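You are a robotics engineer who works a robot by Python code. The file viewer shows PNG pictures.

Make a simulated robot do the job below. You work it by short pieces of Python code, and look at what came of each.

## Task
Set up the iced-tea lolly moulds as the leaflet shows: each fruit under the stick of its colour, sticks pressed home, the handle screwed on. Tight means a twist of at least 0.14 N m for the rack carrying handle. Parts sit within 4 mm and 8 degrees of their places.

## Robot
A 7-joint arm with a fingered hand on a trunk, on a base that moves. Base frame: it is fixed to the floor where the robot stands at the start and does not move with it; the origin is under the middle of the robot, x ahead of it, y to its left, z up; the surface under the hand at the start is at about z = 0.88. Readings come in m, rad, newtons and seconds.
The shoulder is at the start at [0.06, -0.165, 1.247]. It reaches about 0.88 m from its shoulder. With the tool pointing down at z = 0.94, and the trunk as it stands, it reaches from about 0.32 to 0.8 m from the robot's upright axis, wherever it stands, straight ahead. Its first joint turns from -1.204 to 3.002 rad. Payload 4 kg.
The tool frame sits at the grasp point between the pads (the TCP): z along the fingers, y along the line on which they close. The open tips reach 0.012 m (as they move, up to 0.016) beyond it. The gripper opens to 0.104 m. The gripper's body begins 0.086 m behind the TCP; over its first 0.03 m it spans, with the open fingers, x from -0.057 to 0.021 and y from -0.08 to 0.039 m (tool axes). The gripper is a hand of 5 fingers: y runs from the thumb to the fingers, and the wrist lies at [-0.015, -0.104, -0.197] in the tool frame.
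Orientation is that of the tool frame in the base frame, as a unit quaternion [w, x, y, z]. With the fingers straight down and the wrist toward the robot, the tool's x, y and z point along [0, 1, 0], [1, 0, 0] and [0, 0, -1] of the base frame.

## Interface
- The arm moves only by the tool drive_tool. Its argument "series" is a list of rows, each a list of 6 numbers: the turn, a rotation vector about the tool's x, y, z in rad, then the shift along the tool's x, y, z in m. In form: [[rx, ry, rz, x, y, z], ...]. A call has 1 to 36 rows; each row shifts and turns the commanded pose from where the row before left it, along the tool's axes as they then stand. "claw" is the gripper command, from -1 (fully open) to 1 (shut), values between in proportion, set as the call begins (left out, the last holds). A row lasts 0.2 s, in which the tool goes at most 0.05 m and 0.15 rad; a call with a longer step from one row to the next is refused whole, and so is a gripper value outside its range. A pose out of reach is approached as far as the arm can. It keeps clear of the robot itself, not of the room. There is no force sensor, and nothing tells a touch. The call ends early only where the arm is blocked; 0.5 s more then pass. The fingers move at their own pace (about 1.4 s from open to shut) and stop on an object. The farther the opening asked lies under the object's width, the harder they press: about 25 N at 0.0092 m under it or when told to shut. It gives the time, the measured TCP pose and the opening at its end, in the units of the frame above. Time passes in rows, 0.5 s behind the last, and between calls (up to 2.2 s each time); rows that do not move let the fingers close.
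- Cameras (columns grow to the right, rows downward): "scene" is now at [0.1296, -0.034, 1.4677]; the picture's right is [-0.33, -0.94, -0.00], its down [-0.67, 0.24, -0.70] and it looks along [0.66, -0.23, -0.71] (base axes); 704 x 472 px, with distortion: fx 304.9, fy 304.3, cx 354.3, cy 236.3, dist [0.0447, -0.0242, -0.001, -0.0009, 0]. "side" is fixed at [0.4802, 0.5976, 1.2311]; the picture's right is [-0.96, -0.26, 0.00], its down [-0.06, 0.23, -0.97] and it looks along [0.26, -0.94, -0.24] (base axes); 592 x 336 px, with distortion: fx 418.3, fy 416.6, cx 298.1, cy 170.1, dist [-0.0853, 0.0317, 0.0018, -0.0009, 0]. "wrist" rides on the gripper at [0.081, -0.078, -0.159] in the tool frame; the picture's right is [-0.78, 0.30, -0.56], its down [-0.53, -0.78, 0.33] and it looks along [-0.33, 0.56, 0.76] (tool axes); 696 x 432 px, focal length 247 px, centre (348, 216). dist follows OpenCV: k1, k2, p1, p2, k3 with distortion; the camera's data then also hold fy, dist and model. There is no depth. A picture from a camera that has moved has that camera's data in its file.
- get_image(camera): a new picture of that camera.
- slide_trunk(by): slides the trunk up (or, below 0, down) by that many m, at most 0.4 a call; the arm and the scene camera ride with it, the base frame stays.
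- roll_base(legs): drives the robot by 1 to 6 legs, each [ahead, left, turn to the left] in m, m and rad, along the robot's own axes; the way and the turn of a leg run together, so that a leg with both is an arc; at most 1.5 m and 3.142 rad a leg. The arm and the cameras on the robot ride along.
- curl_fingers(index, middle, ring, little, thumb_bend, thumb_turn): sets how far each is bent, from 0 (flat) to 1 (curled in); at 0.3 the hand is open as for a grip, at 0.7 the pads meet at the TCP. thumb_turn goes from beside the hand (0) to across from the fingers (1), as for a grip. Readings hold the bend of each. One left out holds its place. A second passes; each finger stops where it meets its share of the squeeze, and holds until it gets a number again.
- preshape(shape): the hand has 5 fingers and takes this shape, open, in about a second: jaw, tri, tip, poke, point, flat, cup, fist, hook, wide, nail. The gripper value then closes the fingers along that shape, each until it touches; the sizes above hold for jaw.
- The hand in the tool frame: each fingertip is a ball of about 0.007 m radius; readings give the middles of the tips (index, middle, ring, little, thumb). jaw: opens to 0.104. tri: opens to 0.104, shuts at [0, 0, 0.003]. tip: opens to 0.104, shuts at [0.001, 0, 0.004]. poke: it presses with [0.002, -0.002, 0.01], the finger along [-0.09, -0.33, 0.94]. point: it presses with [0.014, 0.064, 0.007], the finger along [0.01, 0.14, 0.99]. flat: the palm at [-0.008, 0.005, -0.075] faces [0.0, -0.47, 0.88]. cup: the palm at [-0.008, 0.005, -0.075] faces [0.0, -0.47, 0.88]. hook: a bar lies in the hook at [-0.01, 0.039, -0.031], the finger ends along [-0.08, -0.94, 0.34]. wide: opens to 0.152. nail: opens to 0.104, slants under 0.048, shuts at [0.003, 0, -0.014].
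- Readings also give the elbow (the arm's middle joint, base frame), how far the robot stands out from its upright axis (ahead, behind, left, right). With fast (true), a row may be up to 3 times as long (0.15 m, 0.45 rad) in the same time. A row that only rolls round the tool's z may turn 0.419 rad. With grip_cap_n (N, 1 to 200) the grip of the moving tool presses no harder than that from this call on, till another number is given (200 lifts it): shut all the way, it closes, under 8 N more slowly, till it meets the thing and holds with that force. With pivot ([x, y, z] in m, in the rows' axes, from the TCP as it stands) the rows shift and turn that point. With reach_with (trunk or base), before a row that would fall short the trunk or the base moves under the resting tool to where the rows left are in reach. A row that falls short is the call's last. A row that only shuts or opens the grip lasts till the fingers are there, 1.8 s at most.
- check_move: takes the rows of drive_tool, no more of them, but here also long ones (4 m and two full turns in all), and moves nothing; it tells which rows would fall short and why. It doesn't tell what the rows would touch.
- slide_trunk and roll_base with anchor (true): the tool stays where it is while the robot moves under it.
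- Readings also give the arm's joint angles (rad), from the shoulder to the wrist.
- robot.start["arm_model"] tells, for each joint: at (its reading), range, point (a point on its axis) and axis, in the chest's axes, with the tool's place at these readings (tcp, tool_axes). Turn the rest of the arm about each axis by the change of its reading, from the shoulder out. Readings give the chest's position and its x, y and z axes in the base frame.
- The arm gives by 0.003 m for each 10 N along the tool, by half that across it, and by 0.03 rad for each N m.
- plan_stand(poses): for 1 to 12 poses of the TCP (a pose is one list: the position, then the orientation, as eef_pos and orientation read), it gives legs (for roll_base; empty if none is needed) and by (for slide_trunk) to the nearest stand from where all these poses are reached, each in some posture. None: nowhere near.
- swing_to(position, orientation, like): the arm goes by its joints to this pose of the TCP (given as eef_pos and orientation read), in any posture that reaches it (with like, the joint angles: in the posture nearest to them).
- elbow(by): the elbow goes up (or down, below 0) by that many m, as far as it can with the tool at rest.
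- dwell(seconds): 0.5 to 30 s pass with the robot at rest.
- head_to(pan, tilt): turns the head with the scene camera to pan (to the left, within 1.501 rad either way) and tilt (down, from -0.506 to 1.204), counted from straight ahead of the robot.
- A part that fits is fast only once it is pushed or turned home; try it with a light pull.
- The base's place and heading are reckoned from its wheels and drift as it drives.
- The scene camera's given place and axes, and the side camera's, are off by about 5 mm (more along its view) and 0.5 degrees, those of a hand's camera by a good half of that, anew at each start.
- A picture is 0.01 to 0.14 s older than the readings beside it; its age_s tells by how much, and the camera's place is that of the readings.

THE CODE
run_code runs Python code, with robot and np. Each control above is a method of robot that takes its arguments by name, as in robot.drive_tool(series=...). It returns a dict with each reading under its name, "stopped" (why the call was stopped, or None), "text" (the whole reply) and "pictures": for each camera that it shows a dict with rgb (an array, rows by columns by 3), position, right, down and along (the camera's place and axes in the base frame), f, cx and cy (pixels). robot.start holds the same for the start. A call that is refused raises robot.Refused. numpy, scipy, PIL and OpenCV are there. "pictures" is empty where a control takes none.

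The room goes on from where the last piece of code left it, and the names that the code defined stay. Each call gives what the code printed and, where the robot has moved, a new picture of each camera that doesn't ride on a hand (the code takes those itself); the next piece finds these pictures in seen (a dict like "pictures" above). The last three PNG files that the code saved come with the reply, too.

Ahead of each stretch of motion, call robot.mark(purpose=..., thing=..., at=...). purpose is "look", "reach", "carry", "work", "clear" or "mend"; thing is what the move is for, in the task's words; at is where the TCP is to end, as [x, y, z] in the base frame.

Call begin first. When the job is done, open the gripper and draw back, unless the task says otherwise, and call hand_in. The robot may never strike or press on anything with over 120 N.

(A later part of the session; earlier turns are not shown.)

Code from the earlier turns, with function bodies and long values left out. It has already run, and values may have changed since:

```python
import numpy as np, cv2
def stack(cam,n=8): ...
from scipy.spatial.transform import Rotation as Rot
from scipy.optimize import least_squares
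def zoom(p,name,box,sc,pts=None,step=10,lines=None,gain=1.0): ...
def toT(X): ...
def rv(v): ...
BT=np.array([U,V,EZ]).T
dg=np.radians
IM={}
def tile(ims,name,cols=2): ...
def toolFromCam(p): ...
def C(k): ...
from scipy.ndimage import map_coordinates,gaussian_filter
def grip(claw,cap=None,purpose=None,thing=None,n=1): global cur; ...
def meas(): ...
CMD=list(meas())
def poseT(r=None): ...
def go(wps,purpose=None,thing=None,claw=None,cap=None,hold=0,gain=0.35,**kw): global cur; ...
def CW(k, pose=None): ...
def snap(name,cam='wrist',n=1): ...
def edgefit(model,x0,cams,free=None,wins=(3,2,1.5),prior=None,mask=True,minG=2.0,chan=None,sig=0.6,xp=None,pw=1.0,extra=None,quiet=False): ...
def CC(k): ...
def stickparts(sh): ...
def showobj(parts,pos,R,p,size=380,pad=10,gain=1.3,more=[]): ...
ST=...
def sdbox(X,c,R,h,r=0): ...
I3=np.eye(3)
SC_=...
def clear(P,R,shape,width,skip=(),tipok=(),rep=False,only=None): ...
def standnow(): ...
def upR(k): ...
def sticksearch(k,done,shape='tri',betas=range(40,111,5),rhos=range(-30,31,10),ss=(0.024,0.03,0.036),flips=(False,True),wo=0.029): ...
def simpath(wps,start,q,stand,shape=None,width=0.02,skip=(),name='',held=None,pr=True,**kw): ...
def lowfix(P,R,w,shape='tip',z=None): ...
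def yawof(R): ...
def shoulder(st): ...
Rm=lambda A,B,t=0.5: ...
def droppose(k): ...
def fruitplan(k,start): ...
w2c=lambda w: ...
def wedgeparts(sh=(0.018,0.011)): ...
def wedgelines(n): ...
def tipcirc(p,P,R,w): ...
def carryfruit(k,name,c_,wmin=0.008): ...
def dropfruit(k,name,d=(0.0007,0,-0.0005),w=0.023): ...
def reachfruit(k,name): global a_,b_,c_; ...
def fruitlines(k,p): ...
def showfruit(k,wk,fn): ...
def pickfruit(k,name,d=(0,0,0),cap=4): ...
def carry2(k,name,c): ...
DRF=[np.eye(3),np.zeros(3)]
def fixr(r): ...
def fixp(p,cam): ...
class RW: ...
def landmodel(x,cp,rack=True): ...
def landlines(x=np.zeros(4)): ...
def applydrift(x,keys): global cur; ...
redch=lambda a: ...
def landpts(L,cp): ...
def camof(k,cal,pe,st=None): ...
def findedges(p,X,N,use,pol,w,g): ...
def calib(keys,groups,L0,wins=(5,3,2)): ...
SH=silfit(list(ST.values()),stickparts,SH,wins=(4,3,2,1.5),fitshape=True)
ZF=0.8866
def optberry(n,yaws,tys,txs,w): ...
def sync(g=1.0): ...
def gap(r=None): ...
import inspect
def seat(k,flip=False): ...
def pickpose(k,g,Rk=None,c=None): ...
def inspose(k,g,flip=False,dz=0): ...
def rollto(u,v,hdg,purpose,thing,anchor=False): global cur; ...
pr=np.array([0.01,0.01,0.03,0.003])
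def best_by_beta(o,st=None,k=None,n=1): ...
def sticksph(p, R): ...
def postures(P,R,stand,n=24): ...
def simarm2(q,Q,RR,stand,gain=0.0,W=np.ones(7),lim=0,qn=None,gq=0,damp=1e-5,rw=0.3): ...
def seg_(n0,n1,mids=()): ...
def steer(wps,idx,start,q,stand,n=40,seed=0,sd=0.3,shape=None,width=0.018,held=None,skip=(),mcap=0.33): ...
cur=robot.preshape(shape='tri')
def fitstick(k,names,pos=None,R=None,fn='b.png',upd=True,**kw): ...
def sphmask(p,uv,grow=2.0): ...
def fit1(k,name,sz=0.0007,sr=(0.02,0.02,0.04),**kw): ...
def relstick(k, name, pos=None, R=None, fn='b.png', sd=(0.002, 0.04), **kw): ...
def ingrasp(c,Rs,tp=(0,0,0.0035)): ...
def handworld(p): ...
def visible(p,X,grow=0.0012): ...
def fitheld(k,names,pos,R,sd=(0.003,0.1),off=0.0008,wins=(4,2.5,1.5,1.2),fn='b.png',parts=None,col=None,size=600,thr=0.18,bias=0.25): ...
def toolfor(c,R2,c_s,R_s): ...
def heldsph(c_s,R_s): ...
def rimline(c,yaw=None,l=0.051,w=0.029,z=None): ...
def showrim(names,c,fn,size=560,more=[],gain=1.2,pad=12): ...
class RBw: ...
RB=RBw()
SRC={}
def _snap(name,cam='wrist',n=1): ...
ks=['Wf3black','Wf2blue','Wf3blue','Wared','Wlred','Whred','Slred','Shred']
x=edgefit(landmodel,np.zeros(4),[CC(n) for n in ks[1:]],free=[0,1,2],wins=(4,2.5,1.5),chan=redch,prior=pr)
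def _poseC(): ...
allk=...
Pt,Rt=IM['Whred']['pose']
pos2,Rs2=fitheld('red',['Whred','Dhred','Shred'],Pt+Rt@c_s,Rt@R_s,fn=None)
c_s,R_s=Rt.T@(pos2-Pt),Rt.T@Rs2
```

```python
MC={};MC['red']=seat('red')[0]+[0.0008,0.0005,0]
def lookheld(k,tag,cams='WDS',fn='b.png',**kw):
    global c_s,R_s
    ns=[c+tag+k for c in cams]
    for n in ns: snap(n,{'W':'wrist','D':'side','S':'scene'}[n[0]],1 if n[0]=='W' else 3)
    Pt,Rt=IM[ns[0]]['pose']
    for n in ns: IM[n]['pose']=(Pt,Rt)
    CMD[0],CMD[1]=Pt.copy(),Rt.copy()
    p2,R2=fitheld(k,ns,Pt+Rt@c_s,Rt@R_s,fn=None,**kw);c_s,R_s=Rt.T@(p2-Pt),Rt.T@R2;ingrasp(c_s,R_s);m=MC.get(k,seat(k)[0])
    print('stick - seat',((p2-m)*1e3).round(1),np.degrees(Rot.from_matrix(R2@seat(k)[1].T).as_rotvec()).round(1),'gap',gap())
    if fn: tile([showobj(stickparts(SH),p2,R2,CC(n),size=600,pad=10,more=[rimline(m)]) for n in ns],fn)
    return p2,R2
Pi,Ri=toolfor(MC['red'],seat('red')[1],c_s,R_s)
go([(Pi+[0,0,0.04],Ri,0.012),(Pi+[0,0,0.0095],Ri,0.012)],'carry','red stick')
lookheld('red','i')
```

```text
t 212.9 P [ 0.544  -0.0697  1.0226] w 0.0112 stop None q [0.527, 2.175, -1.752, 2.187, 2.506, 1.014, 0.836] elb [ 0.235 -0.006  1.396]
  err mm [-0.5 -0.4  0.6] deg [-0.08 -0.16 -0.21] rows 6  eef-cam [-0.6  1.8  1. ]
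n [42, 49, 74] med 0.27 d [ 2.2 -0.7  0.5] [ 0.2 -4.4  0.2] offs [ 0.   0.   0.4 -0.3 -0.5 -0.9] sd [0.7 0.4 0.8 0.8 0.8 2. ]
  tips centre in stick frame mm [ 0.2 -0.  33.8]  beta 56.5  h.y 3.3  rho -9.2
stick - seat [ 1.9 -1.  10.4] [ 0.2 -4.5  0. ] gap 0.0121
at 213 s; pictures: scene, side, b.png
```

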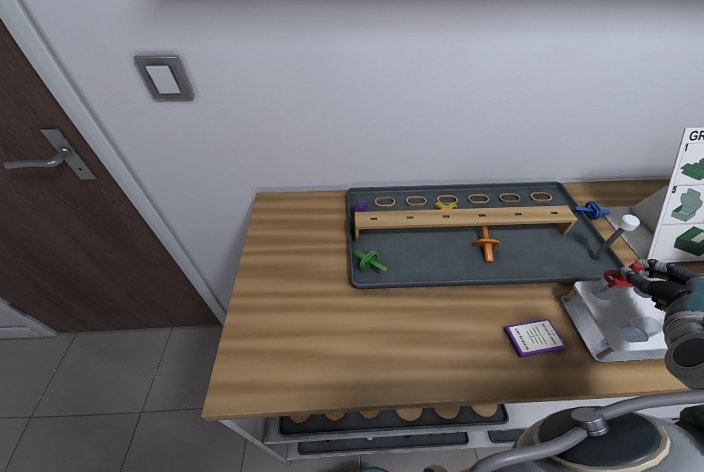

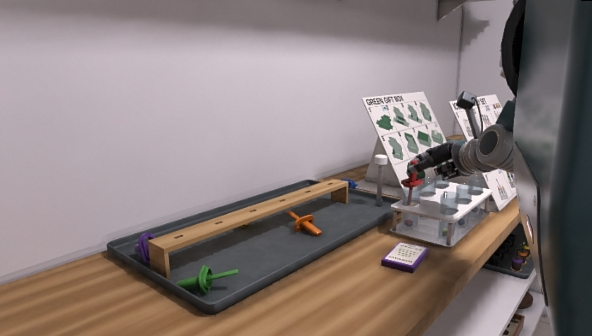

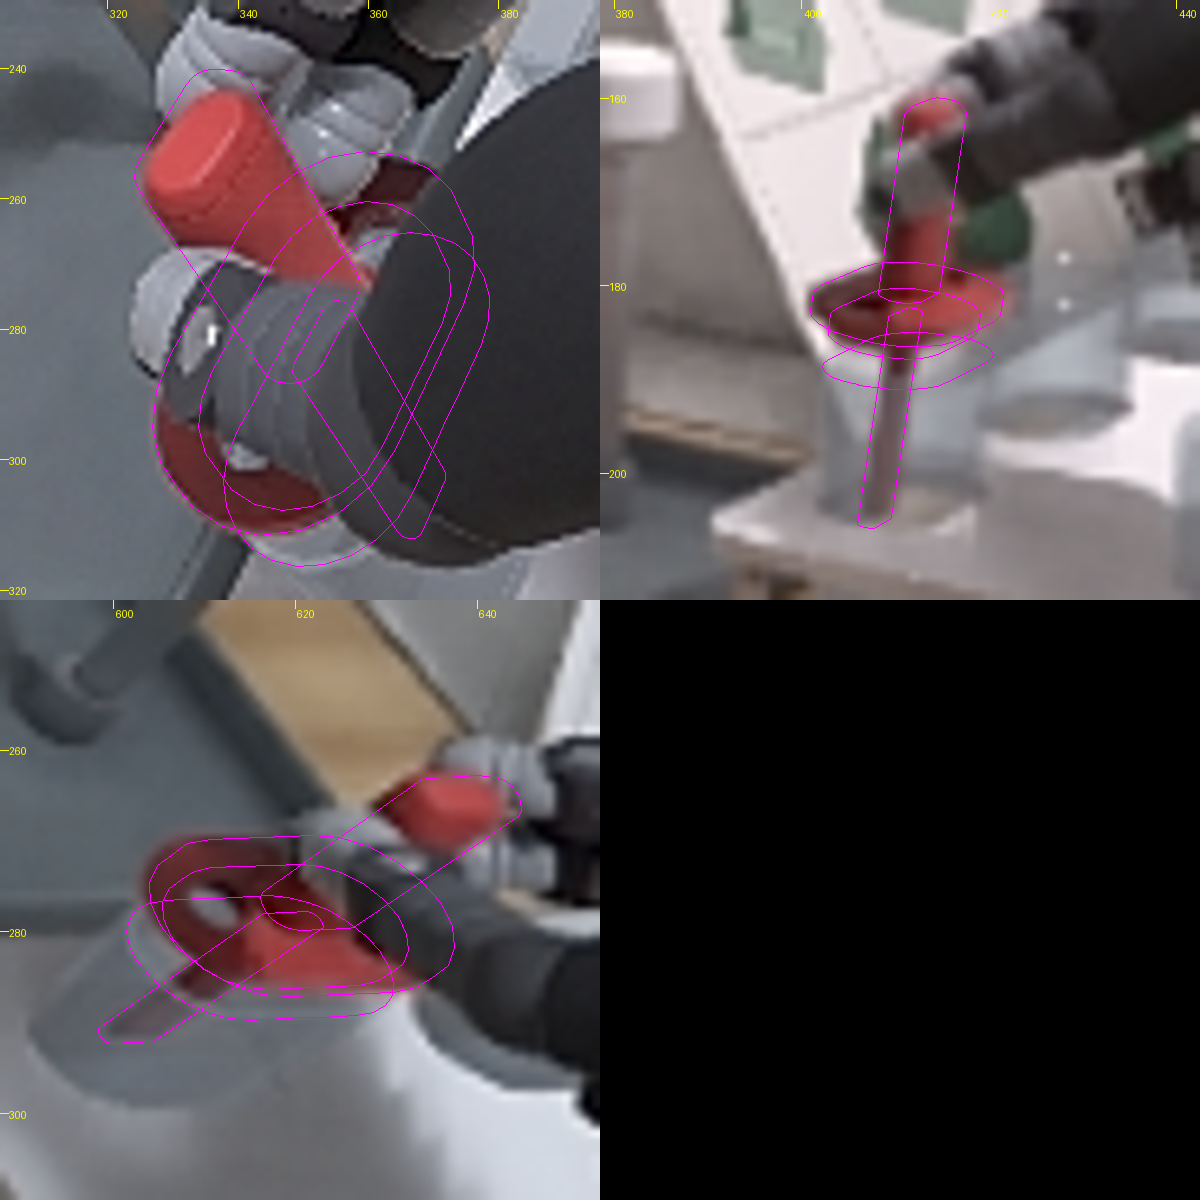

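```python
Pi,Ri=toolfor(MC['red']+[-0.0003,0,0],seat('red')[1],c_s,R_s)
go([(Pi+[0,0,0.0075],Ri,0.003),(Pi+[0,0,0.0005],Ri,0.004)],'carry','red stick')
lookheld('red','j')
```

```text
t 213.9 P [ 0.5452 -0.0691  1.0135] w 0.0094 stop None q [0.483, 2.182, -1.702, 2.187, 2.567, 0.949, 0.777] elb [ 0.242 -0.005  1.403]
  err mm [ 0.3 -0.1  1. ] deg [-0.01 -0.    0.36] rows 4  eef-cam [-0.4  0.7  0.2]
n [42, 35, 74] med 0.30 d [ 0.1  0.5 -0.2] [ 1.   0.8 -1.6] offs [ 0.   0.   0.3 -0.3 -0.4 -0.8] sd [0.7 0.5 0.8 0.8 0.8 2.1]
  tips centre in stick frame mm [ 0.3  0.5 34. ]  beta 57.1  h.y 4.4  rho -10.8
stick - seat [-0.   0.4  1. ] [ 1.   0.8 -1.3] gap 0.0116
at 214 s; pictures: scene, side, b.png
```

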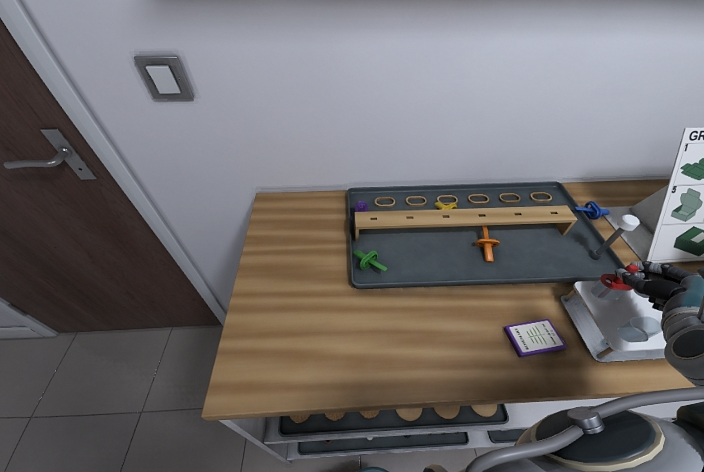

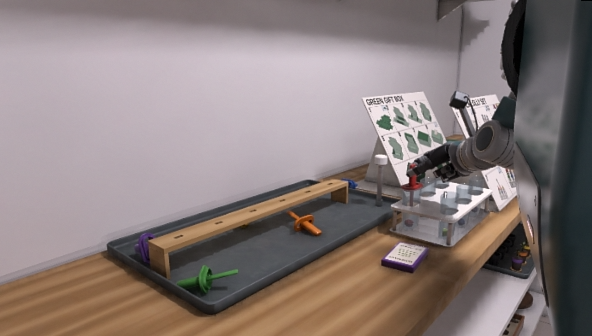

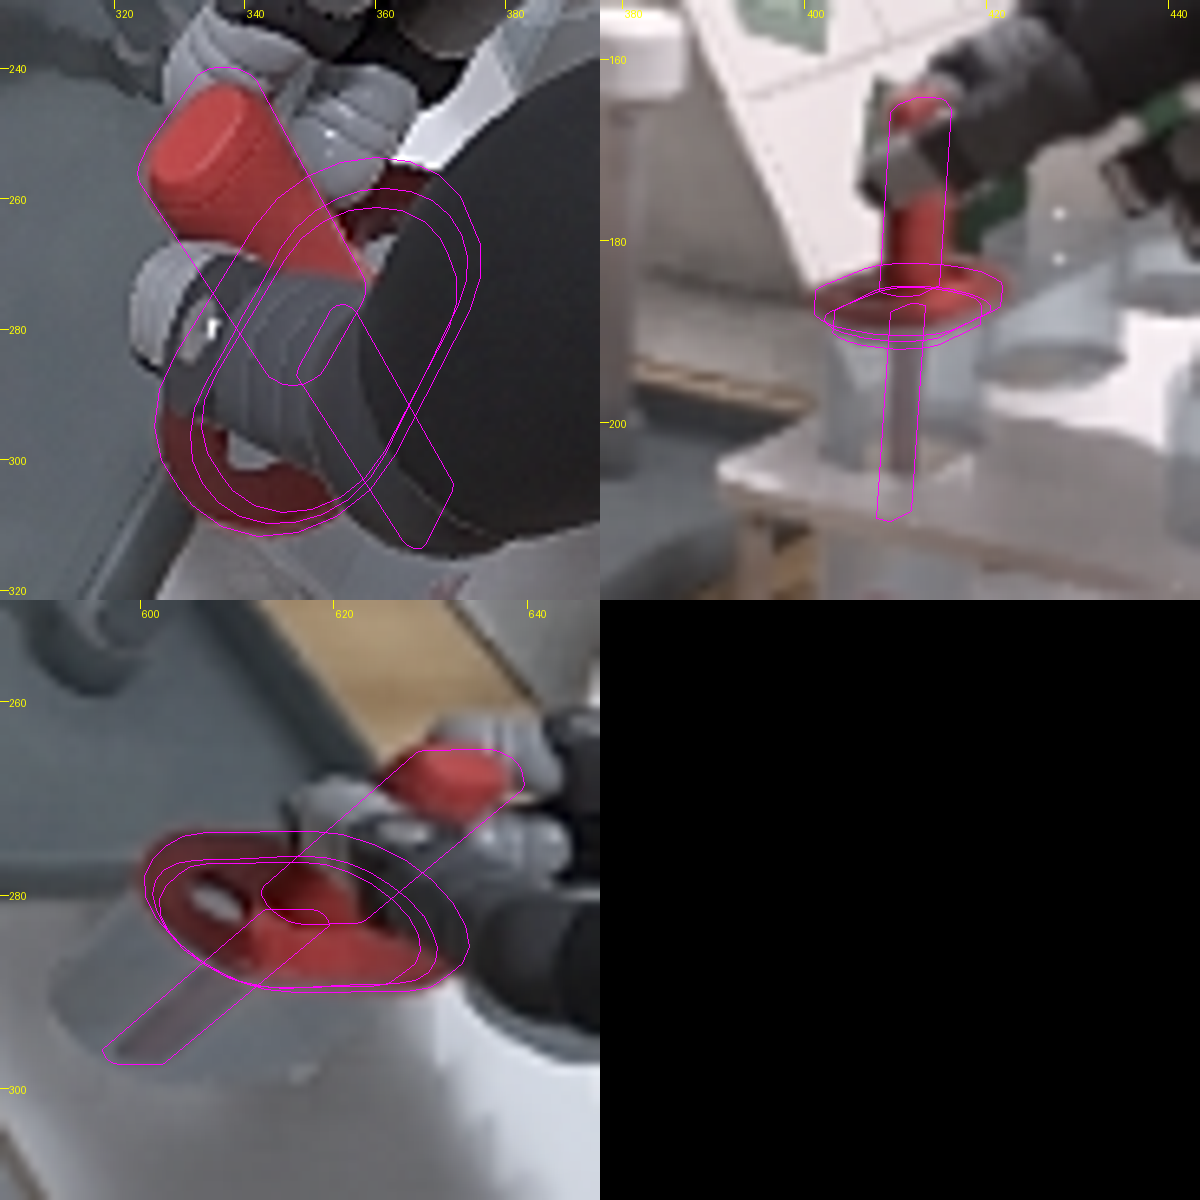

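```python
Pi,Ri=toolfor(MC['red'],seat('red')[1],c_s,R_s);P0,Ra=poseT();Ri=Rm(Ra,Ri,0.5);Pi=np.r_[P0[:2],Pi[2]];print(Pi)
go([(Pi+[0,0,-0.0045],Ri,0.002)],'work','red stick',claw=1,cap=18,hold=1,gain=0)
Pcmd=poseT();snap('Wkred');snap('Dkred','side',4);snap('Skred','scene',4)
print(cur['fingertips'])
tile([zoom(IM[n],None,(390,155,440,240),9,gain=1.2) for n in('Djred','Dkred')]+[zoom(IM[n],None,(310,230,380,325),7,gain=1.2) for n in('Wjred','Wkred')],'a.png',4)
```

```text
[ 0.5453 -0.0694  1.0121]
t 215.2 P [ 0.5446 -0.0705  1.0113] w 0.0101 stop None q [0.489, 2.168, -1.719, 2.169, 2.536, 0.962, 0.791] elb [ 0.242 -0.005  1.398]
  err mm [-0.1 -1.1  3.9] deg [-0.15 -0.19  0.31] rows 5  eef-cam [-1.1 -0.1 -0.4]
[[0.0096, 0.0111, 0.0032], [-0.011, 0.0114, 0.003], [-0.0257, -0.0042, -0.0656], [-0.0365, -0.0049, -0.0704], [0.0011, -0.0141, 0.0037]]
at 215 s; pictures: scene, side, a.png
```

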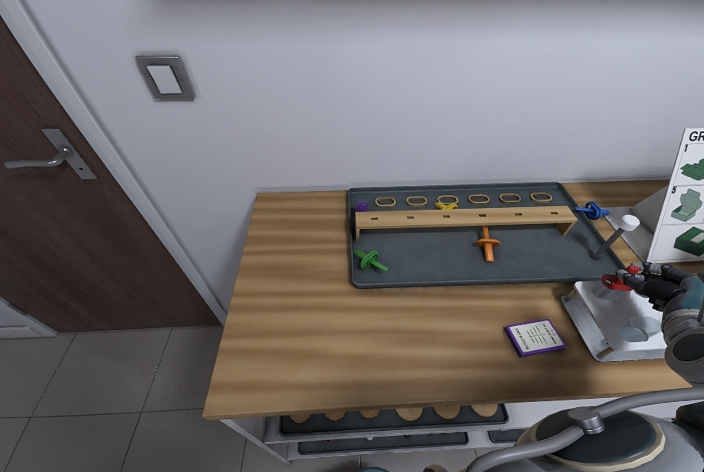

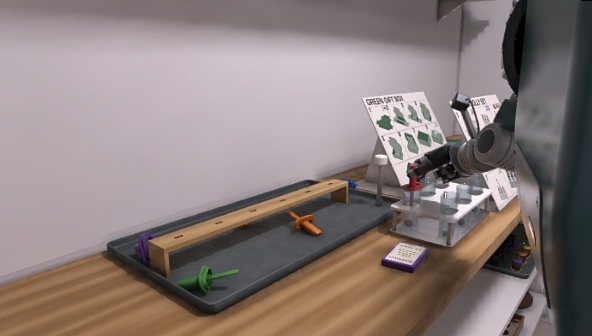

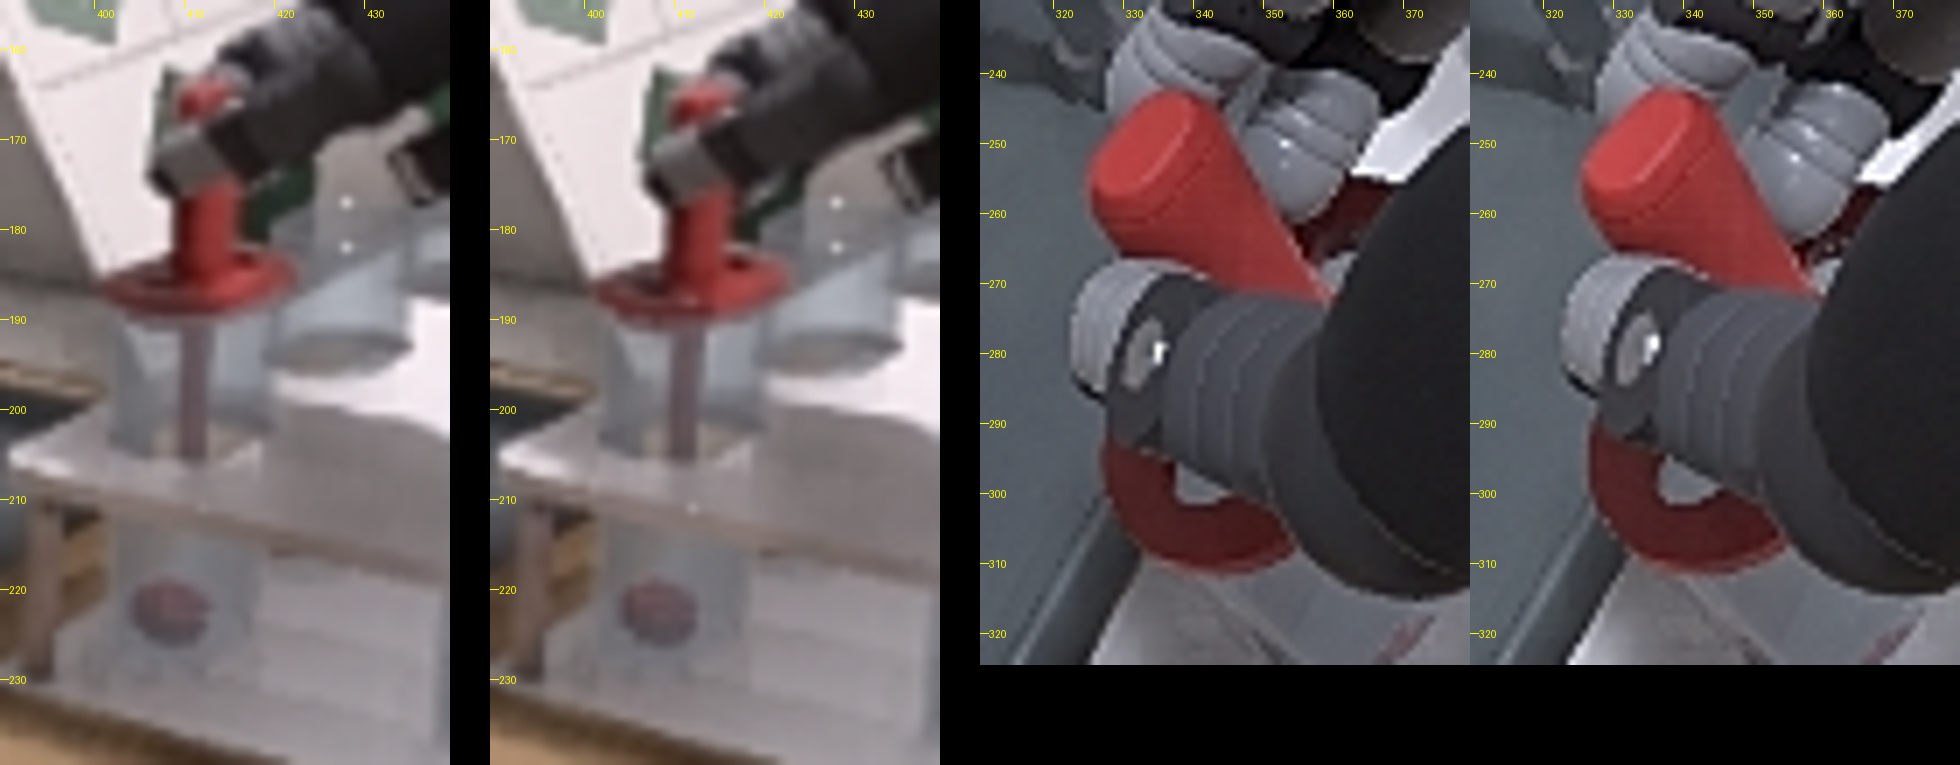

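```python
go([(Pi+[0,0,0.004],Ri,0.003)],'work','red stick',gain=0)
snap('Wmred');snap('Dmred','side',4);snap('Smred','scene',4)
tile([zoom(IM[n],None,(390,155,440,240),9,gain=1.2) for n in('Dkred','Dmred')]+[zoom(IM[n],None,(320,250,400,350),6,gain=1.2) for n in('Wkred','Wmred')],'a.png',4)
```

```text
t 216.3 P [ 0.5441 -0.0697  1.0151] w 0.0096 stop None q [0.485, 2.189, -1.709, 2.185, 2.545, 0.946, 0.785] elb [ 0.239 -0.003  1.406]
  err mm [-0.3 -0.6 -0.7] deg [0.2  0.28 0.24] rows 4  eef-cam [-1.7  0.6 -0.6]
at 216 s; pictures: scene, side, a.png
```

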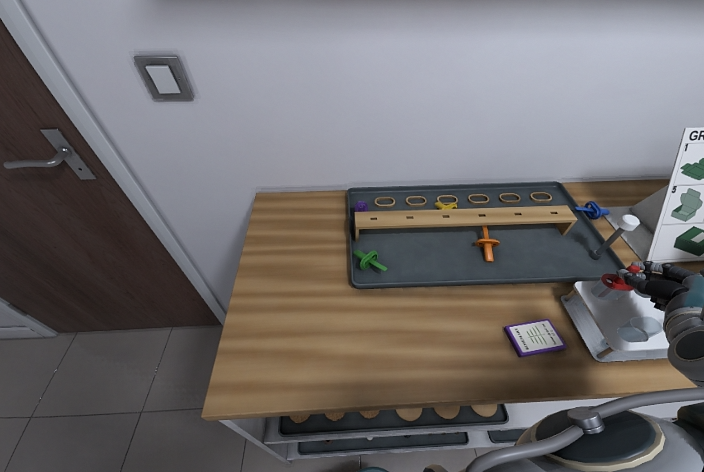

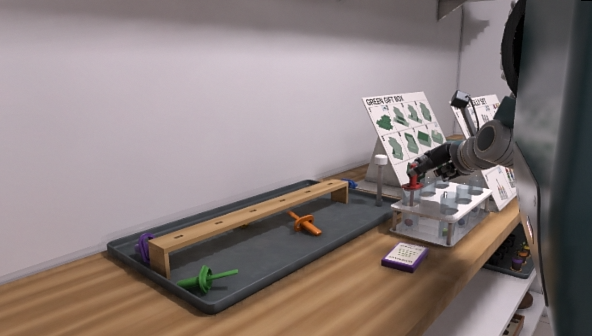

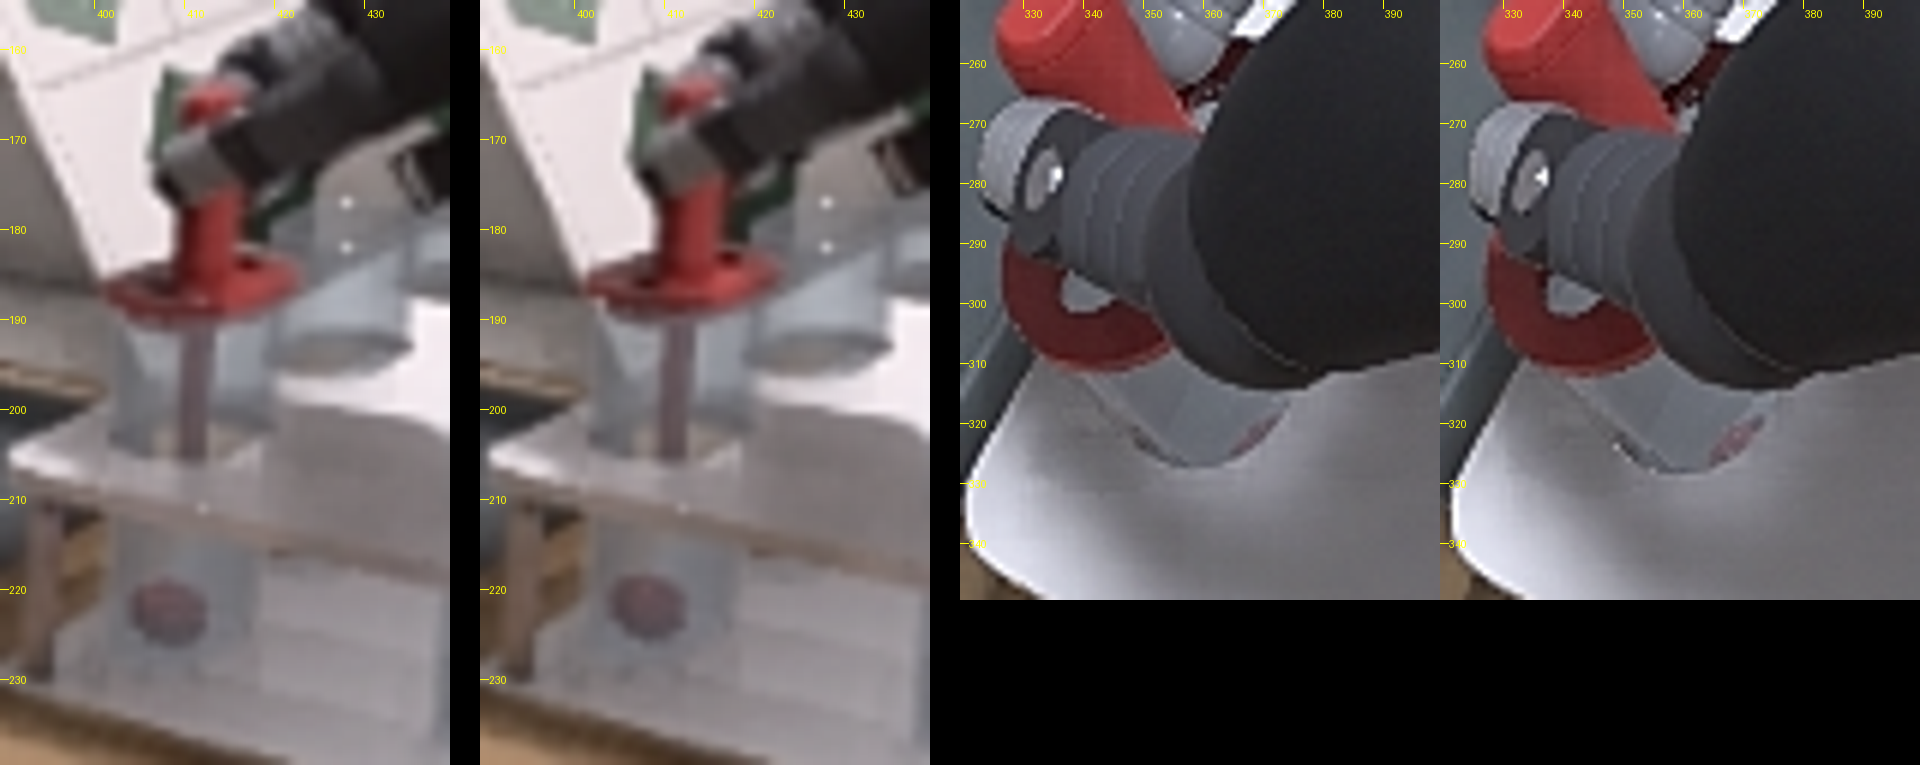

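```python
def shiftof(n0,n1,box,ch=None):
    f=lambda n:gaussian_filter((IM[n]['rgb'].astype(float) if ch is None else ch(IM[n]['rgb'].astype(float))[...,None]),(0.6,0.6,0));A,B=f(n0),f(n1);v,u=np.mgrid[box[1]:box[3],box[0]:box[2]]
    def r(y):
        b=np.stack([map_coordinates(B[...,c],[v+y[1],u+y[0]],order=3,prefilter=False) for c in range(A.shape[2])],-1);a=np.stack([map_coordinates(A[...,c],[v,u],order=3,prefilter=False) for c in range(A.shape[2])],-1)
        return ((b-b.mean((0,1)))-(a-a.mean((0,1)))).ravel()
    return least_squares(r,[0.01,-0.3],diff_step=None).x.round(2)
snap('Dnred','side',6)
rg=lambda a:a[...,0]-a[...,1]
for n0,n1 in(('Djred','Dkred'),('Dkred','Dmred'),('Dkred','Dnred')):
    print(n0,n1,'flange',shiftof(n0,n1,(398,180,425,192),rg),'berry',shiftof(n0,n1,(402,216,416,229),rg),'rack',shiftof(n0,n1,(388,198,400,215)))
```

```text
Djred Dkred flange [0.39 0.59] berry [-0.41  0.11] rack [-0.02  0.  ]
Dkred Dmred flange [-0.1  -0.69] berry [ 0.01 -0.34] rack [0.03 0.01]
Dkred Dnred flange [-0.11 -0.68] berry [ 0.01 -0.4 ] rack [0.03 0.01]
at 216 s; pictures: none, as the robot has not moved
```

```python
go([(Pi+[0,0,0.0075],Ri,0.003)],'work','red stick',gain=0)
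snap('Wored');snap('Dored','side',5)
for n0,n1 in(('Dnred','Dored'),('Djred','Dored')):
    print(n0,n1,'flange',shiftof(n0,n1,(398,180,425,192),rg),'berry',shiftof(n0,n1,(402,216,416,229),rg),'rack',shiftof(n0,n1,(388,198,400,215)))
tile([zoom(IM[n],None,(390,155,440,240),9,gain=1.2) for n in('Dkred','Dored')]+[zoom(IM[n],None,(320,250,400,350),6,gain=1.2) for n in('Wkred','Wored')],'a.png',4)
```

```text
t 217.0 P [ 0.5453 -0.0693  1.0194] w 0.0093 stop None q [0.482, 2.201, -1.698, 2.192, 2.552, 0.939, 0.782] elb [ 0.234 -0.001  1.411]
  err mm [-0.1 -0.5 -0.1] deg [0.07 0.16 0.1 ] rows 2  eef-cam [ 0.3  1.2 -0.1]
Dnred Dored flange [-0.12 -1.9 ] berry [-0.39 -1.39] rack [ 0.06 -0.03]
Djred Dored flange [ 0.13 -2.  ] berry [-0.75 -1.7 ] rack [ 0.06 -0.02]
at 217 s; pictures: scene, side, a.png
```

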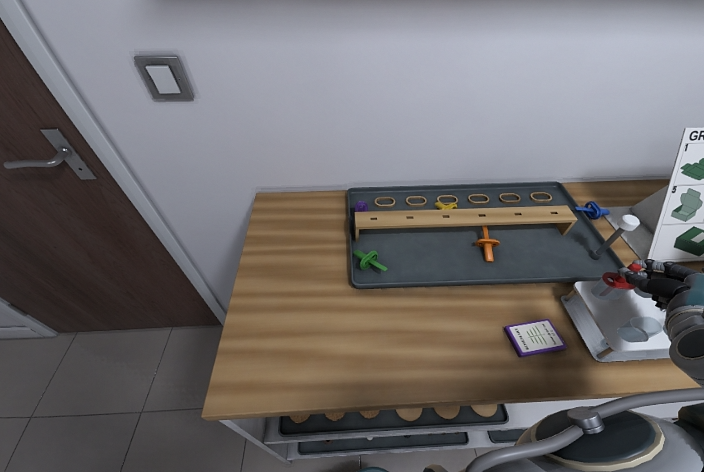

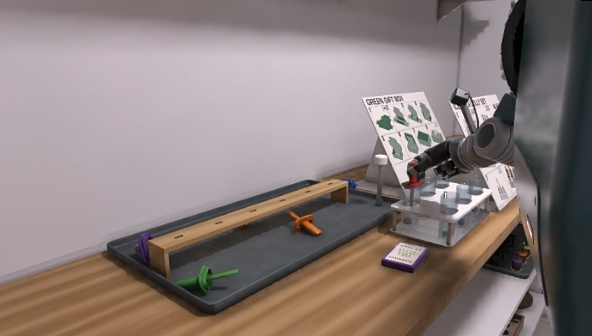

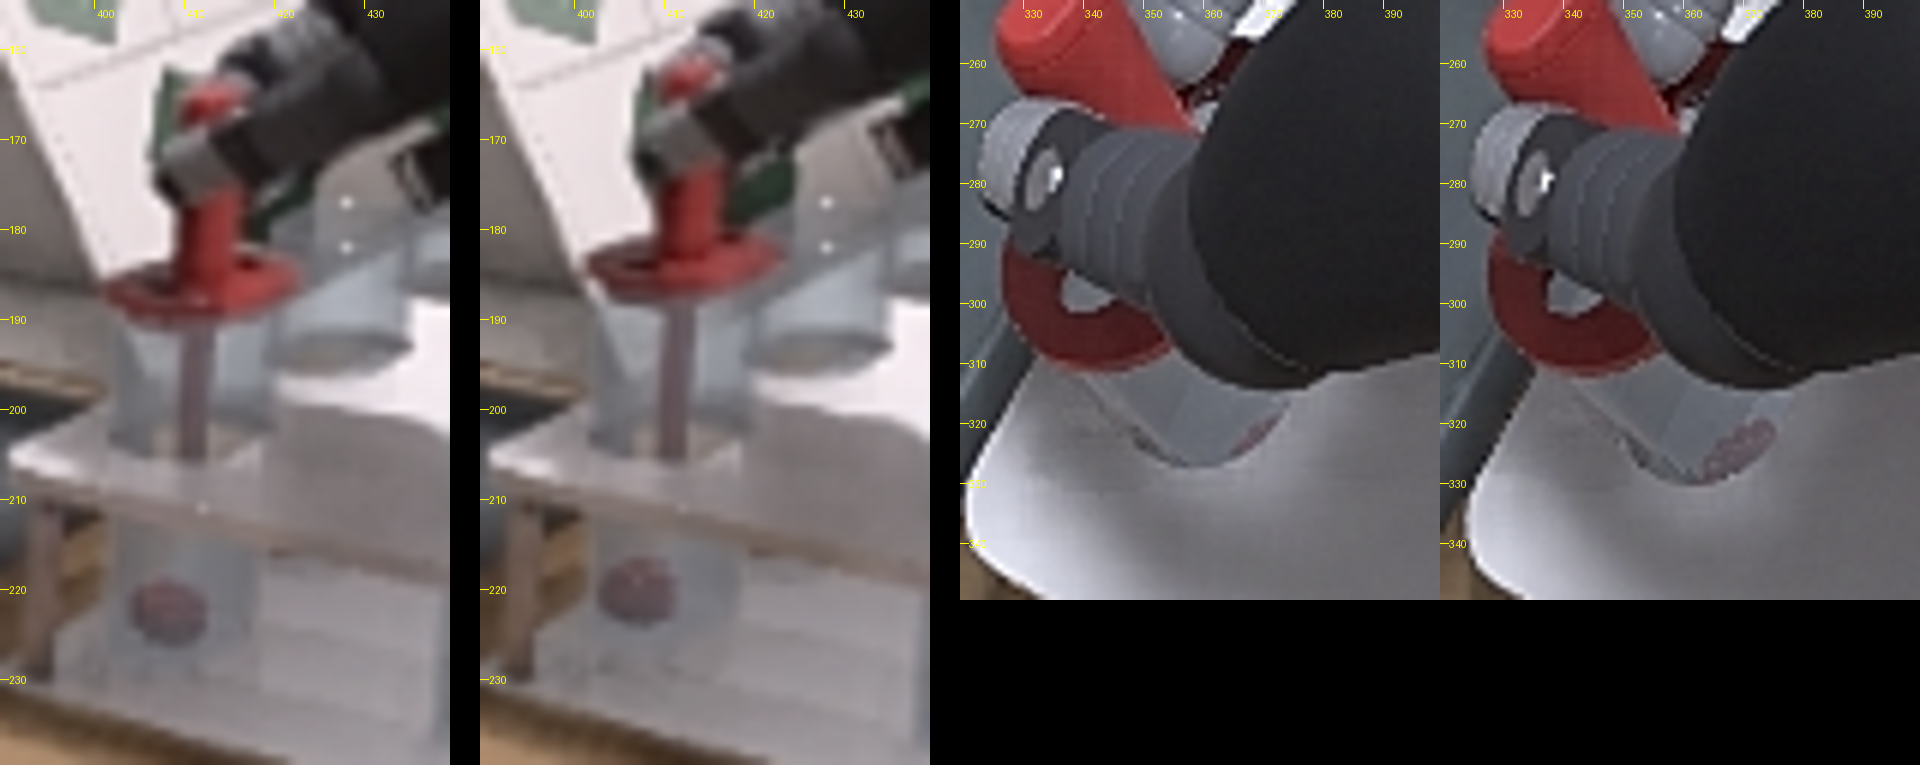

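```python
go([(Pi+[0,0,0.0005],Ri,0.004)],'work','red stick',gain=0)
grip(w2c(0.03),purpose='clear',thing='red stick');snap('Dpred','side',4);snap('Wpred')
print('berry vs before',shiftof('Djred','Dpred',(402,216,416,229),rg),'flange vs pressed',shiftof('Dkred','Dpred',(398,180,425,192),rg))
sync(0.6);ST['red'][0],ST['red'][1]=MC['red'].copy(),seat('red')[1]
print(SC_['s_red'](np.array([[0.547,-0.07,1.03]])))
o=sticksearch('orange',['red'],betas=range(55,81,5),rhos=range(-10,31,5),ss=(0.024,0.028,0.032,0.036,0.039),flips=(False,))
best_by_beta(o[o[:,4]==1],standnow(),'orange',4)
tile([zoom(IM[n],None,(390,155,440,240),9,gain=1.2) for n in('Dkred','Dpred')],'a.png',2)
```

```text
t 217.7 P [ 0.5461 -0.0695  1.0145] w 0.0093 stop None q [0.485, 2.18, -1.714, 2.182, 2.541, 0.955, 0.787] elb [ 0.24  -0.004  1.404]
  err mm [-0.1  0.   1.6] deg [0.05 0.09 0.21] rows 2  eef-cam [ 1.7 -0.3  0.7]
t 219.2 P [ 0.5442 -0.0701  1.0118] w 0.0314 stop None q [0.485, 2.178, -1.714, 2.182, 2.543, 0.956, 0.785] elb [ 0.24  -0.002  1.4  ]
  tips [[0.0092, 0.0221, 0.0033], [-0.0094, 0.0224, 0.0044], [-0.0252, -0.0068, -0.0564], [-0.0367, -0.0067, -0.0629], [0.0001, -0.0229, 0.0029]] [0.59, 0.58, 0.96, 0.97, 0.58, 1.0]
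berry vs before [-1.49  0.55] flange vs pressed [-0.08 -0.03]
[0.0043]
Traceback (most recent call last):
  File "code39", line 21, in sticksearch
    P=P+[0,0,dz];o=clear(P,RR,hs,0,skip=skip,tipok=('floor','counter'));m1=min(o.values())
                   ~~~~~^^^^^^^^^^^^^^^^^^^^^^^^^^^^^^^^^^^^^^^^^^^^^^^
  File "code34", line 54, in clear
    d=f(X)-S[:,3]
      ~^^^
  File "code34", line 39, in <lambda>
    'floor':lambda X:sdbox(X,np.array([0.779,0.12,0.88]),RB,[0.165,0.305,ZF-0.88]),
                     ~~~~~^^^^^^^^^^^^^^^^^^^^^^^^^^^^^^^^^^^^^^^^^^^^^^^^^^^^^^^^
  File "code34", line 23, in sdbox
    q=np.abs((X-c)@R)-(np.array(h)-r);return np.linalg.norm(np.maximum(q,0),axis=-1)+np.minimum(q.max(-1),0)-r
             ~~~~~^~
ValueError: matmul: Input operand 1 does not have enough dimensions (has 0, gufunc core with signature (n?,k),(k,m?)->(n?,m?) requires 1)
at 219 s; pictures: scene, side
```

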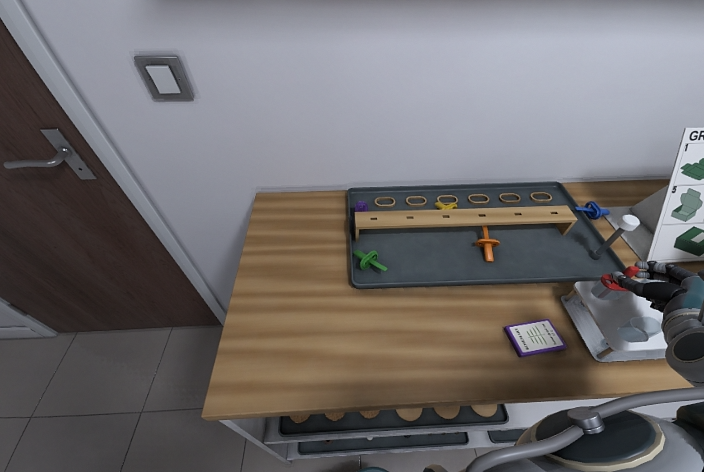

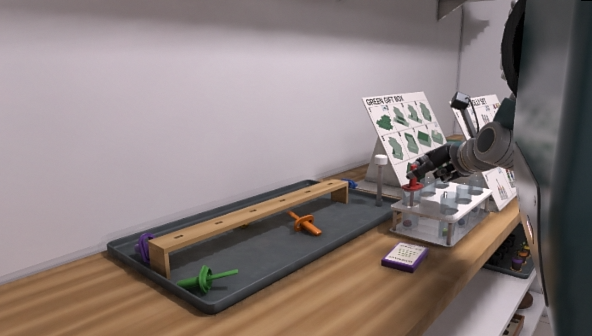

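```python
ROB=RBw();RB=rv([0,0,-0.0105])
for nm in SRC: SRC[nm]=SRC[nm].replace('RB.','ROB.');exec(SRC[nm],globals())
def _snap(name,cam='wrist',n=1):
    p=stack(cam,n) if n>1 else dict(ROB.get_image(camera=cam)['pictures'][cam])
    p['cam']=cam;p['r']={k:v for k,v in cur.items() if k not in('pictures','text')};IM[name]=p;return p
def _poseC():
    p=ROB.get_image(camera='wrist')['pictures']['wrist'];P,R=toolFromCam(p);return toT(P),BT.T@R
print(meas()[0],CMD[0],'raw' in cur)
o=sticksearch('orange',['red'],betas=range(55,81,5),rhos=range(-10,31,5),ss=(0.024,0.028,0.032,0.036,0.039),flips=(False,))
best_by_beta(o[o[:,4]==1],standnow(),'orange',4)
tile([zoom(IM[n],None,(390,155,440,240),9,gain=1.2) for n in('Dkred','Dpred')],'a.png',2)
```

```text
[ 0.5441 -0.0701  1.0125] [ 0.5446 -0.0698  1.0125] True
sig 1 beta 55 rho -5 s 0.024 flip 0 dz 0.0026 | pick 7.2 ins 8.5 own 4.8 ik 0.50 0.50
sig 1 beta 55 rho 0 s 0.032 flip 0 dz 0.0028 | pick 1.5 ins 16.5 own 12.7 ik 0.44 0.50
sig 1 beta 55 rho 0 s 0.028 flip 0 dz 0.0018 | pick 0.6 ins 12.5 own 8.8 ik 0.43 0.50
sig 1 beta 55 rho 0 s 0.024 flip 0 dz 0.0007 | pick -0.2 ins 8.5 own 4.8 ik 0.43 0.50
sig 1 beta 60 rho 0 s 0.032 flip 0 dz 0.0023 | pick 8.4 ins 12.1 own 12.5 ik 0.50 0.50
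sig 1 beta 60 rho 0 s 0.028 flip 0 dz 0.0013 | pick 8.2 ins 8.3 own 8.5 ik 0.50 0.50
sig 1 beta 60 rho 0 s 0.024 flip 0 dz 0.0003 | pick 8.1 ins 4.7 own 4.5 ik 0.50 0.50
sig 1 beta 60 rho -5 s 0.024 flip 0 dz 0.0021 | pick 8.0 ins 6.5 own 4.5 ik 0.50 0.50
sig 1 beta 65 rho 0 s 0.036 flip 0 dz 0.0028 | pick 9.1 ins 11.1 own 13.2 ik 0.50 0.50
sig 1 beta 65 rho 0 s 0.032 flip 0 dz 0.0018 | pick 9.1 ins 7.5 own 12.1 ik 0.50 0.50
sig 1 beta 65 rho -5 s 0.028 flip 0 dz 0.0026 | pick 8.8 ins 5.0 own 8.1 ik 0.50 0.50
sig 1 beta 65 rho 0 s 0.028 flip 0 dz 0.0008 | pick 9.1 ins 4.1 own 8.1 ik 0.50 0.50
sig 1 beta 70 rho 0 s 0.036 flip 0 dz 0.0022 | pick 9.8 ins 6.5 own 13.5 ik 0.50 0.50
sig 1 beta 70 rho 0 s 0.032 flip 0 dz 0.0012 | pick 9.8 ins 2.5 own 11.9 ik 0.50 0.50
sig 1 beta 70 rho 5 s 0.032 flip 0 dz 0.0029 | pick 9.9 ins 2.5 own 11.9 ik 0.50 0.50
sig 1 beta 75 rho 0 s 0.039 flip 0 dz 0.0029 | pick 10.9 ins 3.3 own 13.9 ik 0.50 0.50
sig 1 beta 75 rho 0 s 0.036 flip 0 dz 0.0021 | pick 10.9 ins 0.3 own 13.8 ik 0.50 0.50
at 219 s; pictures: a.png
```

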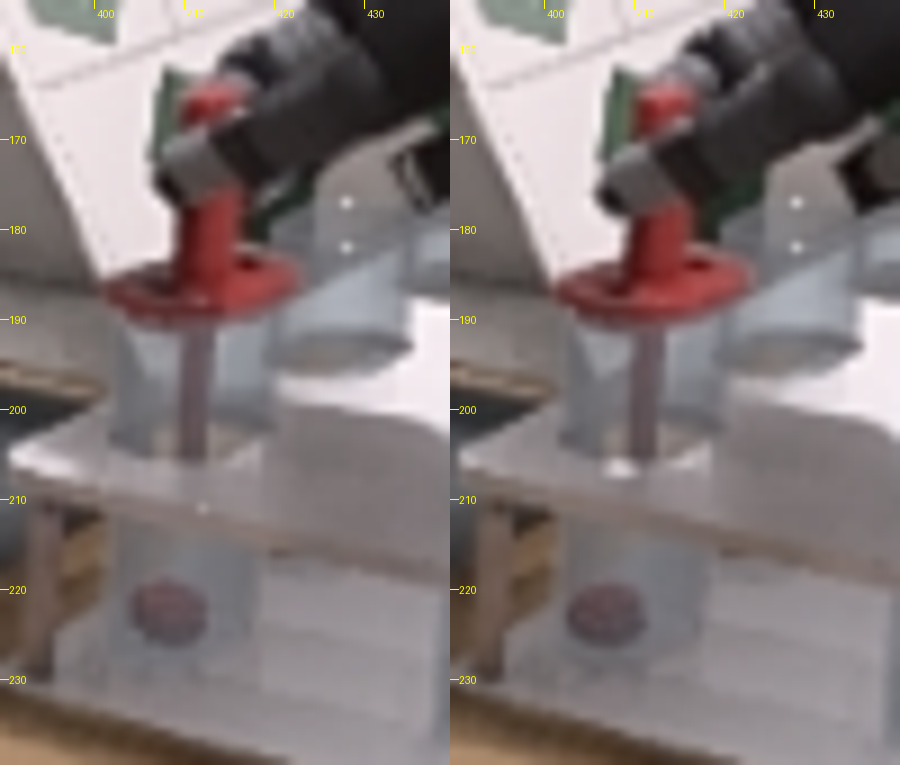

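```python
def turnR(Ra,Rb,t,tp=None,sgn=None):
    # yaw about the vertical and tilt interpolated apart; sgn picks the way round
    ya,yb=yawof(Ra),yawof(Rb);dy=(yb-ya+180)%360-180
    if sgn is not None and dy*sgn<0 and abs(dy)>90: dy+=360*sgn
    A=rv([0,0,-dg(ya)])@Ra;B=rv([0,0,-dg(yb)])@Rb;return rv([0,0,dg(ya+dy*t)])@Rm(A,B,t if tp is None else tp)
k='orange';g=(1,70,0,0.031);P,R=pickpose(k,g);P=lowfix(P,R,0.029,'tri',ZF+0.0002);print(P-pickpose(k,g)[0],yawof(R),clear(P,R,'tri',0.029,rep=True,skip=['s_orange']))
P0,Ra=poseT();S=standnow();H=P-R[:,2]*0.045+[0,0,0.01]
a_=[(P0-Ra[:,2]*0.012+[0,0,0.022],Ra,0.015),(P0+[-0.005,0.02,0.06],turnR(Ra,R,0.06,sgn=1),0.03),(np.array([0.59,0.02,1.06]),turnR(Ra,R,0.5,sgn=1)),(H+[-0.005,-0.005,0.03],turnR(Ra,R,0.95,sgn=1)),(H,R,0.025)]
a_=steer(a_,[2],poseT(),cur['joint angles'],S,n=60,shape='tri',width=0.03)
st,q,o_=simpath(a_,poseT(),cur['joint angles'],S,'tri',0.03,name='reach');print(o_[::3,[0,1,2,3,4,5,6,8,9,10]].round(2))
b_=[(P-R[:,2]*0.02+[0,0,0.003],R,0.012),(P,R,0.008)]
stp,qp,o_=simpath(b_,st,q,S,'tri',0.029,name='down',skip=['s_orange'])
c_s,R_s=R.T@(ST[k][0]-P),R.T@upR(k);held=heldsph(c_s,R_s)
Pi,Ri=inspose(k,(1,64,0,0.031));Hi=Pi+[0,0,0.062]
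cl=[(P+[-0.010,0.001,0.006],R,0.008),(P+[-0.032,0.004,0.02],R,0.015),(P+[-0.05,0,0.09],turnR(R,Ri,0.05,sgn=-1),0.03)]
st,q,o_=simpath(cl,stp,qp,S,'tri',0.016,name='lift',skip=['s_orange','floor','counter'],held=held)
c2=[(np.array([0.6,-0.02,1.10]),turnR(R,Ri,0.5,sgn=-1)),(Hi+[0.012,0.018,0.025],turnR(R,Ri,0.92,sgn=-1)),(Hi,Ri,0.02),(Pi,Ri,0.012)]
c2=steer(c2,[0],st,q,S,n=60,shape='tri',held=held,skip=['s_orange','cups'])
st,q,o_=simpath(c2[:-1],st,q,S,'tri',0.016,name='carry',skip=['s_orange'],held=held);print(o_[::3,[0,1,2,3,4,5,6,8,9,10]].round(2))
```

```text
[0.     0.     0.0006] 84.8 {'s_red': np.float64(-2.4), 'floor': np.float64(0.2), 'counter': np.float64(4.3), 'rack': np.float64(23.3), 'cups': np.float64(26.7)}
steer [ 0.   -0.29  0.06] -0.113
reach      rows 26 ikerr 0.0mm jm 0.16 arm 0.110 body 0.127 dq 0.14 q [ 0.04  1.91 -0.96  1.68  0.51  0.67  0.09] E [ 0.34 -0.01  1.35] {'s_red': 6.1, 'cups': 22.1, 's_orange': 40.6}
[[ 0.49  2.19 -1.73  2.17  2.53  0.94  0.81  0.34  0.16  0.15]
 [ 0.45  2.41 -1.62  2.23  2.39  0.68  0.85  0.16  0.22  0.13]
 [ 0.47  2.39 -1.62  2.18  2.07  0.66  0.76  0.18  0.21  0.13]
 [ 0.45  2.36 -1.57  2.1   1.74  0.63  0.74  0.2   0.21  0.13]
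 [ 0.36  2.33 -1.45  2.01  1.42  0.62  0.75  0.23  0.21  0.14]
 [ 0.29  2.29 -1.34  1.95  1.19  0.64  0.66  0.27  0.2   0.14]
 [ 0.24  2.21 -1.23  1.9   1.    0.65  0.47  0.36  0.19  0.15]
 [ 0.15  2.11 -1.09  1.83  0.79  0.63  0.31  0.46  0.17  0.16]
 [ 0.05  1.96 -0.96  1.72  0.55  0.64  0.13  0.61  0.13  0.17]]
down       rows 7 ikerr 0.0mm jm 0.68 arm 0.062 body 0.176 dq 0.04 q [-0.07  1.73 -0.79  1.54  0.34  0.63  0.19] E [ 0.35 -0.02  1.29] {'s_red': -2.4, 'floor': 9.5, 'counter': 13.6}
lift       rows 7 ikerr 0.0mm jm 0.46 arm 0.064 body 0.161 dq 0.11 q [ 0.07  2.1  -1.02  1.86  0.68  0.6   0.14] E [0.32 0.01 1.41] {'s_red': -2.4, 'bench': 5.9, 'rim': 21.1}
steer [ 0.44 -0.49  0.11] -0.013
carry      rows 25 ikerr 0.0mm jm 0.21 arm 0.169 body 0.133 dq 0.17 q [ 0.16  2.26 -1.58  2.02  2.55  0.93  1.29] E [0.29 0.03 1.45] {'cups': 10.7, 's_red': 30.0, 'rack': 43.2}
[[ 0.07  2.11 -1.03  1.84  0.7   0.65  0.19  0.45  0.17  0.16]
 [ 0.09  2.16 -1.14  1.75  0.83  0.91  0.47  0.41  0.18  0.16]
 [ 0.11  2.17 -1.25  1.66  0.96  1.09  0.77  0.39  0.19  0.15]
 [ 0.13  2.16 -1.37  1.61  1.1   1.21  1.06  0.4   0.18  0.16]
 [ 0.16  2.15 -1.48  1.6   1.26  1.25  1.3   0.42  0.17  0.16]
 [ 0.2   2.21 -1.58  1.74  1.52  1.12  1.35  0.35  0.19  0.15]
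 [ 0.21  2.29 -1.61  1.86  1.81  0.95  1.4   0.28  0.2   0.14]
 [ 0.17  2.36 -1.57  1.96  2.15  0.74  1.42  0.21  0.22  0.13]
 [ 0.16  2.26 -1.58  2.02  2.55  0.93  1.29  0.31  0.18  0.15]]
at 219 s; pictures: none, as the robot has not moved
```

```python
DONE=['red']
def armclear(S,E,W,stand):
    t=np.linspace(0.15,1,7)[:,None,None];X=np.concatenate([S+(E-S)*t,E+(W-E)*t*0.9]);r=np.r_[[.062]*7,np.linspace(.06,.042,7)][:,None]
    d=np.minimum.reduce([SC_[k](X)-r for k in['counter','wall','leaflet','gleaf','handle','cups','bench','shelf']+['s_'+n for n in DONE]]).min(0)
    l=(X[3:]-[stand[0],stand[1],stand[3]])@rv([0,0,stand[2]]);body=sdbox(l,np.array([0,0,-0.3]),I3,[0.11,0.11,0.62],0.06)-r[3:]
    return d,body.min(0)
def top2(o): return ' '.join('%s %.1f'%(a,b*1e3) for a,b in sorted(o.items(),key=lambda t:t[1])[:2])
for be in(70,74,78):
  for rho in(-6,-3,0):
    for s_ in(0.031,0.036):
        gg=(1,be,rho,s_);P,R=pickpose(k,gg);P2=lowfix(P,R,0.029,'tri',ZF+0.0002)
        o1=clear(P2,R,'tri',0.029,skip=['s_orange','floor','counter']);o2=clear(*inspose(k,gg),'tri',0.029,skip=['s_orange']);o3=clear(*inspose(k,(1,be-6,rho,s_)),'tri',0.029,skip=['s_orange'])
        print(gg,'dz %.1f'%((P2-P)[2]*1e3),'|',top2(o1),'|',top2(o2),'|',top2(o3))
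```

```text
(1, 70, -6, 0.031) dz 2.9 | s_red 20.2 rim 38.6 | cups 2.1 rack 31.7 | cups 9.4 s_red 36.9
(1, 70, -6, 0.036) dz 4.2 | s_red 19.5 rim 35.1 | cups 6.9 rack 36.7 | cups 13.7 s_red 40.1
(1, 70, -3, 0.031) dz 1.8 | s_red 8.8 rack 32.4 | cups 1.5 rack 31.7 | cups 8.3 s_red 36.6
(1, 70, -3, 0.036) dz 3.1 | s_red 7.8 rack 32.8 | cups 6.5 rack 36.7 | cups 12.7 s_red 39.1
(1, 70, 0, 0.031) dz 0.6 | s_red -2.4 rack 23.3 | cups 1.5 rack 31.7 | cups 7.4 s_red 36.2
(1, 70, 0, 0.036) dz 1.9 | s_red -3.6 rack 23.7 | cups 6.5 rack 36.7 | cups 12.0 s_red 37.5
(1, 74, -6, 0.031) dz 2.4 | s_red 26.7 bench 40.7 | cups -2.0 rack 27.5 | cups 4.5 rack 33.8
(1, 74, -6, 0.036) dz 3.7 | s_red 25.4 rim 37.6 | cups 2.5 rack 32.5 | cups 9.4 rack 38.8
(1, 74, -3, 0.031) dz 1.3 | s_red 15.8 rim 39.5 | cups -3.2 rack 27.5 | cups 4.1 rack 33.8
(1, 74, -3, 0.036) dz 2.6 | s_red 14.2 rim 35.9 | cups 1.7 rack 32.5 | cups 9.1 rack 38.8
(1, 74, 0, 0.031) dz 0.5 | s_red 5.5 rack 30.6 | cups -3.5 rack 27.5 | cups 4.1 rack 33.8
(1, 74, 0, 0.036) dz 1.8 | s_red 3.5 rack 31.0 | cups 1.5 rack 32.5 | cups 8.6 s_red 37.8
(1, 78, -6, 0.031) dz 1.9 | s_red 34.4 bench 36.1 | cups -7.7 rack 23.4 | cups 0.0 rack 29.6
(1, 78, -6, 0.036) dz 3.2 | s_red 32.5 rim 40.0 | cups -2.7 rack 28.4 | cups 4.7 rack 34.6
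(1, 78, -3, 0.031) dz 0.7 | s_red 24.1 bench 36.4 | cups -7.7 rack 23.4 | cups -0.9 rack 29.6
(1, 78, -3, 0.036) dz 2.0 | s_red 21.9 rim 38.4 | cups -2.7 rack 28.4 | cups 4.0 rack 34.6
(1, 78, 0, 0.031) dz 0.5 | s_red 15.0 bench 36.9 | cups -7.9 rack 23.4 | cups -1.0 rack 29.6
(1, 78, 0, 0.036) dz 1.8 | s_red 12.4 rim 37.3 | cups -3.2 rack 28.4 | cups 4.0 rack 34.6
at 219 s; pictures: none, as the robot has not moved
```

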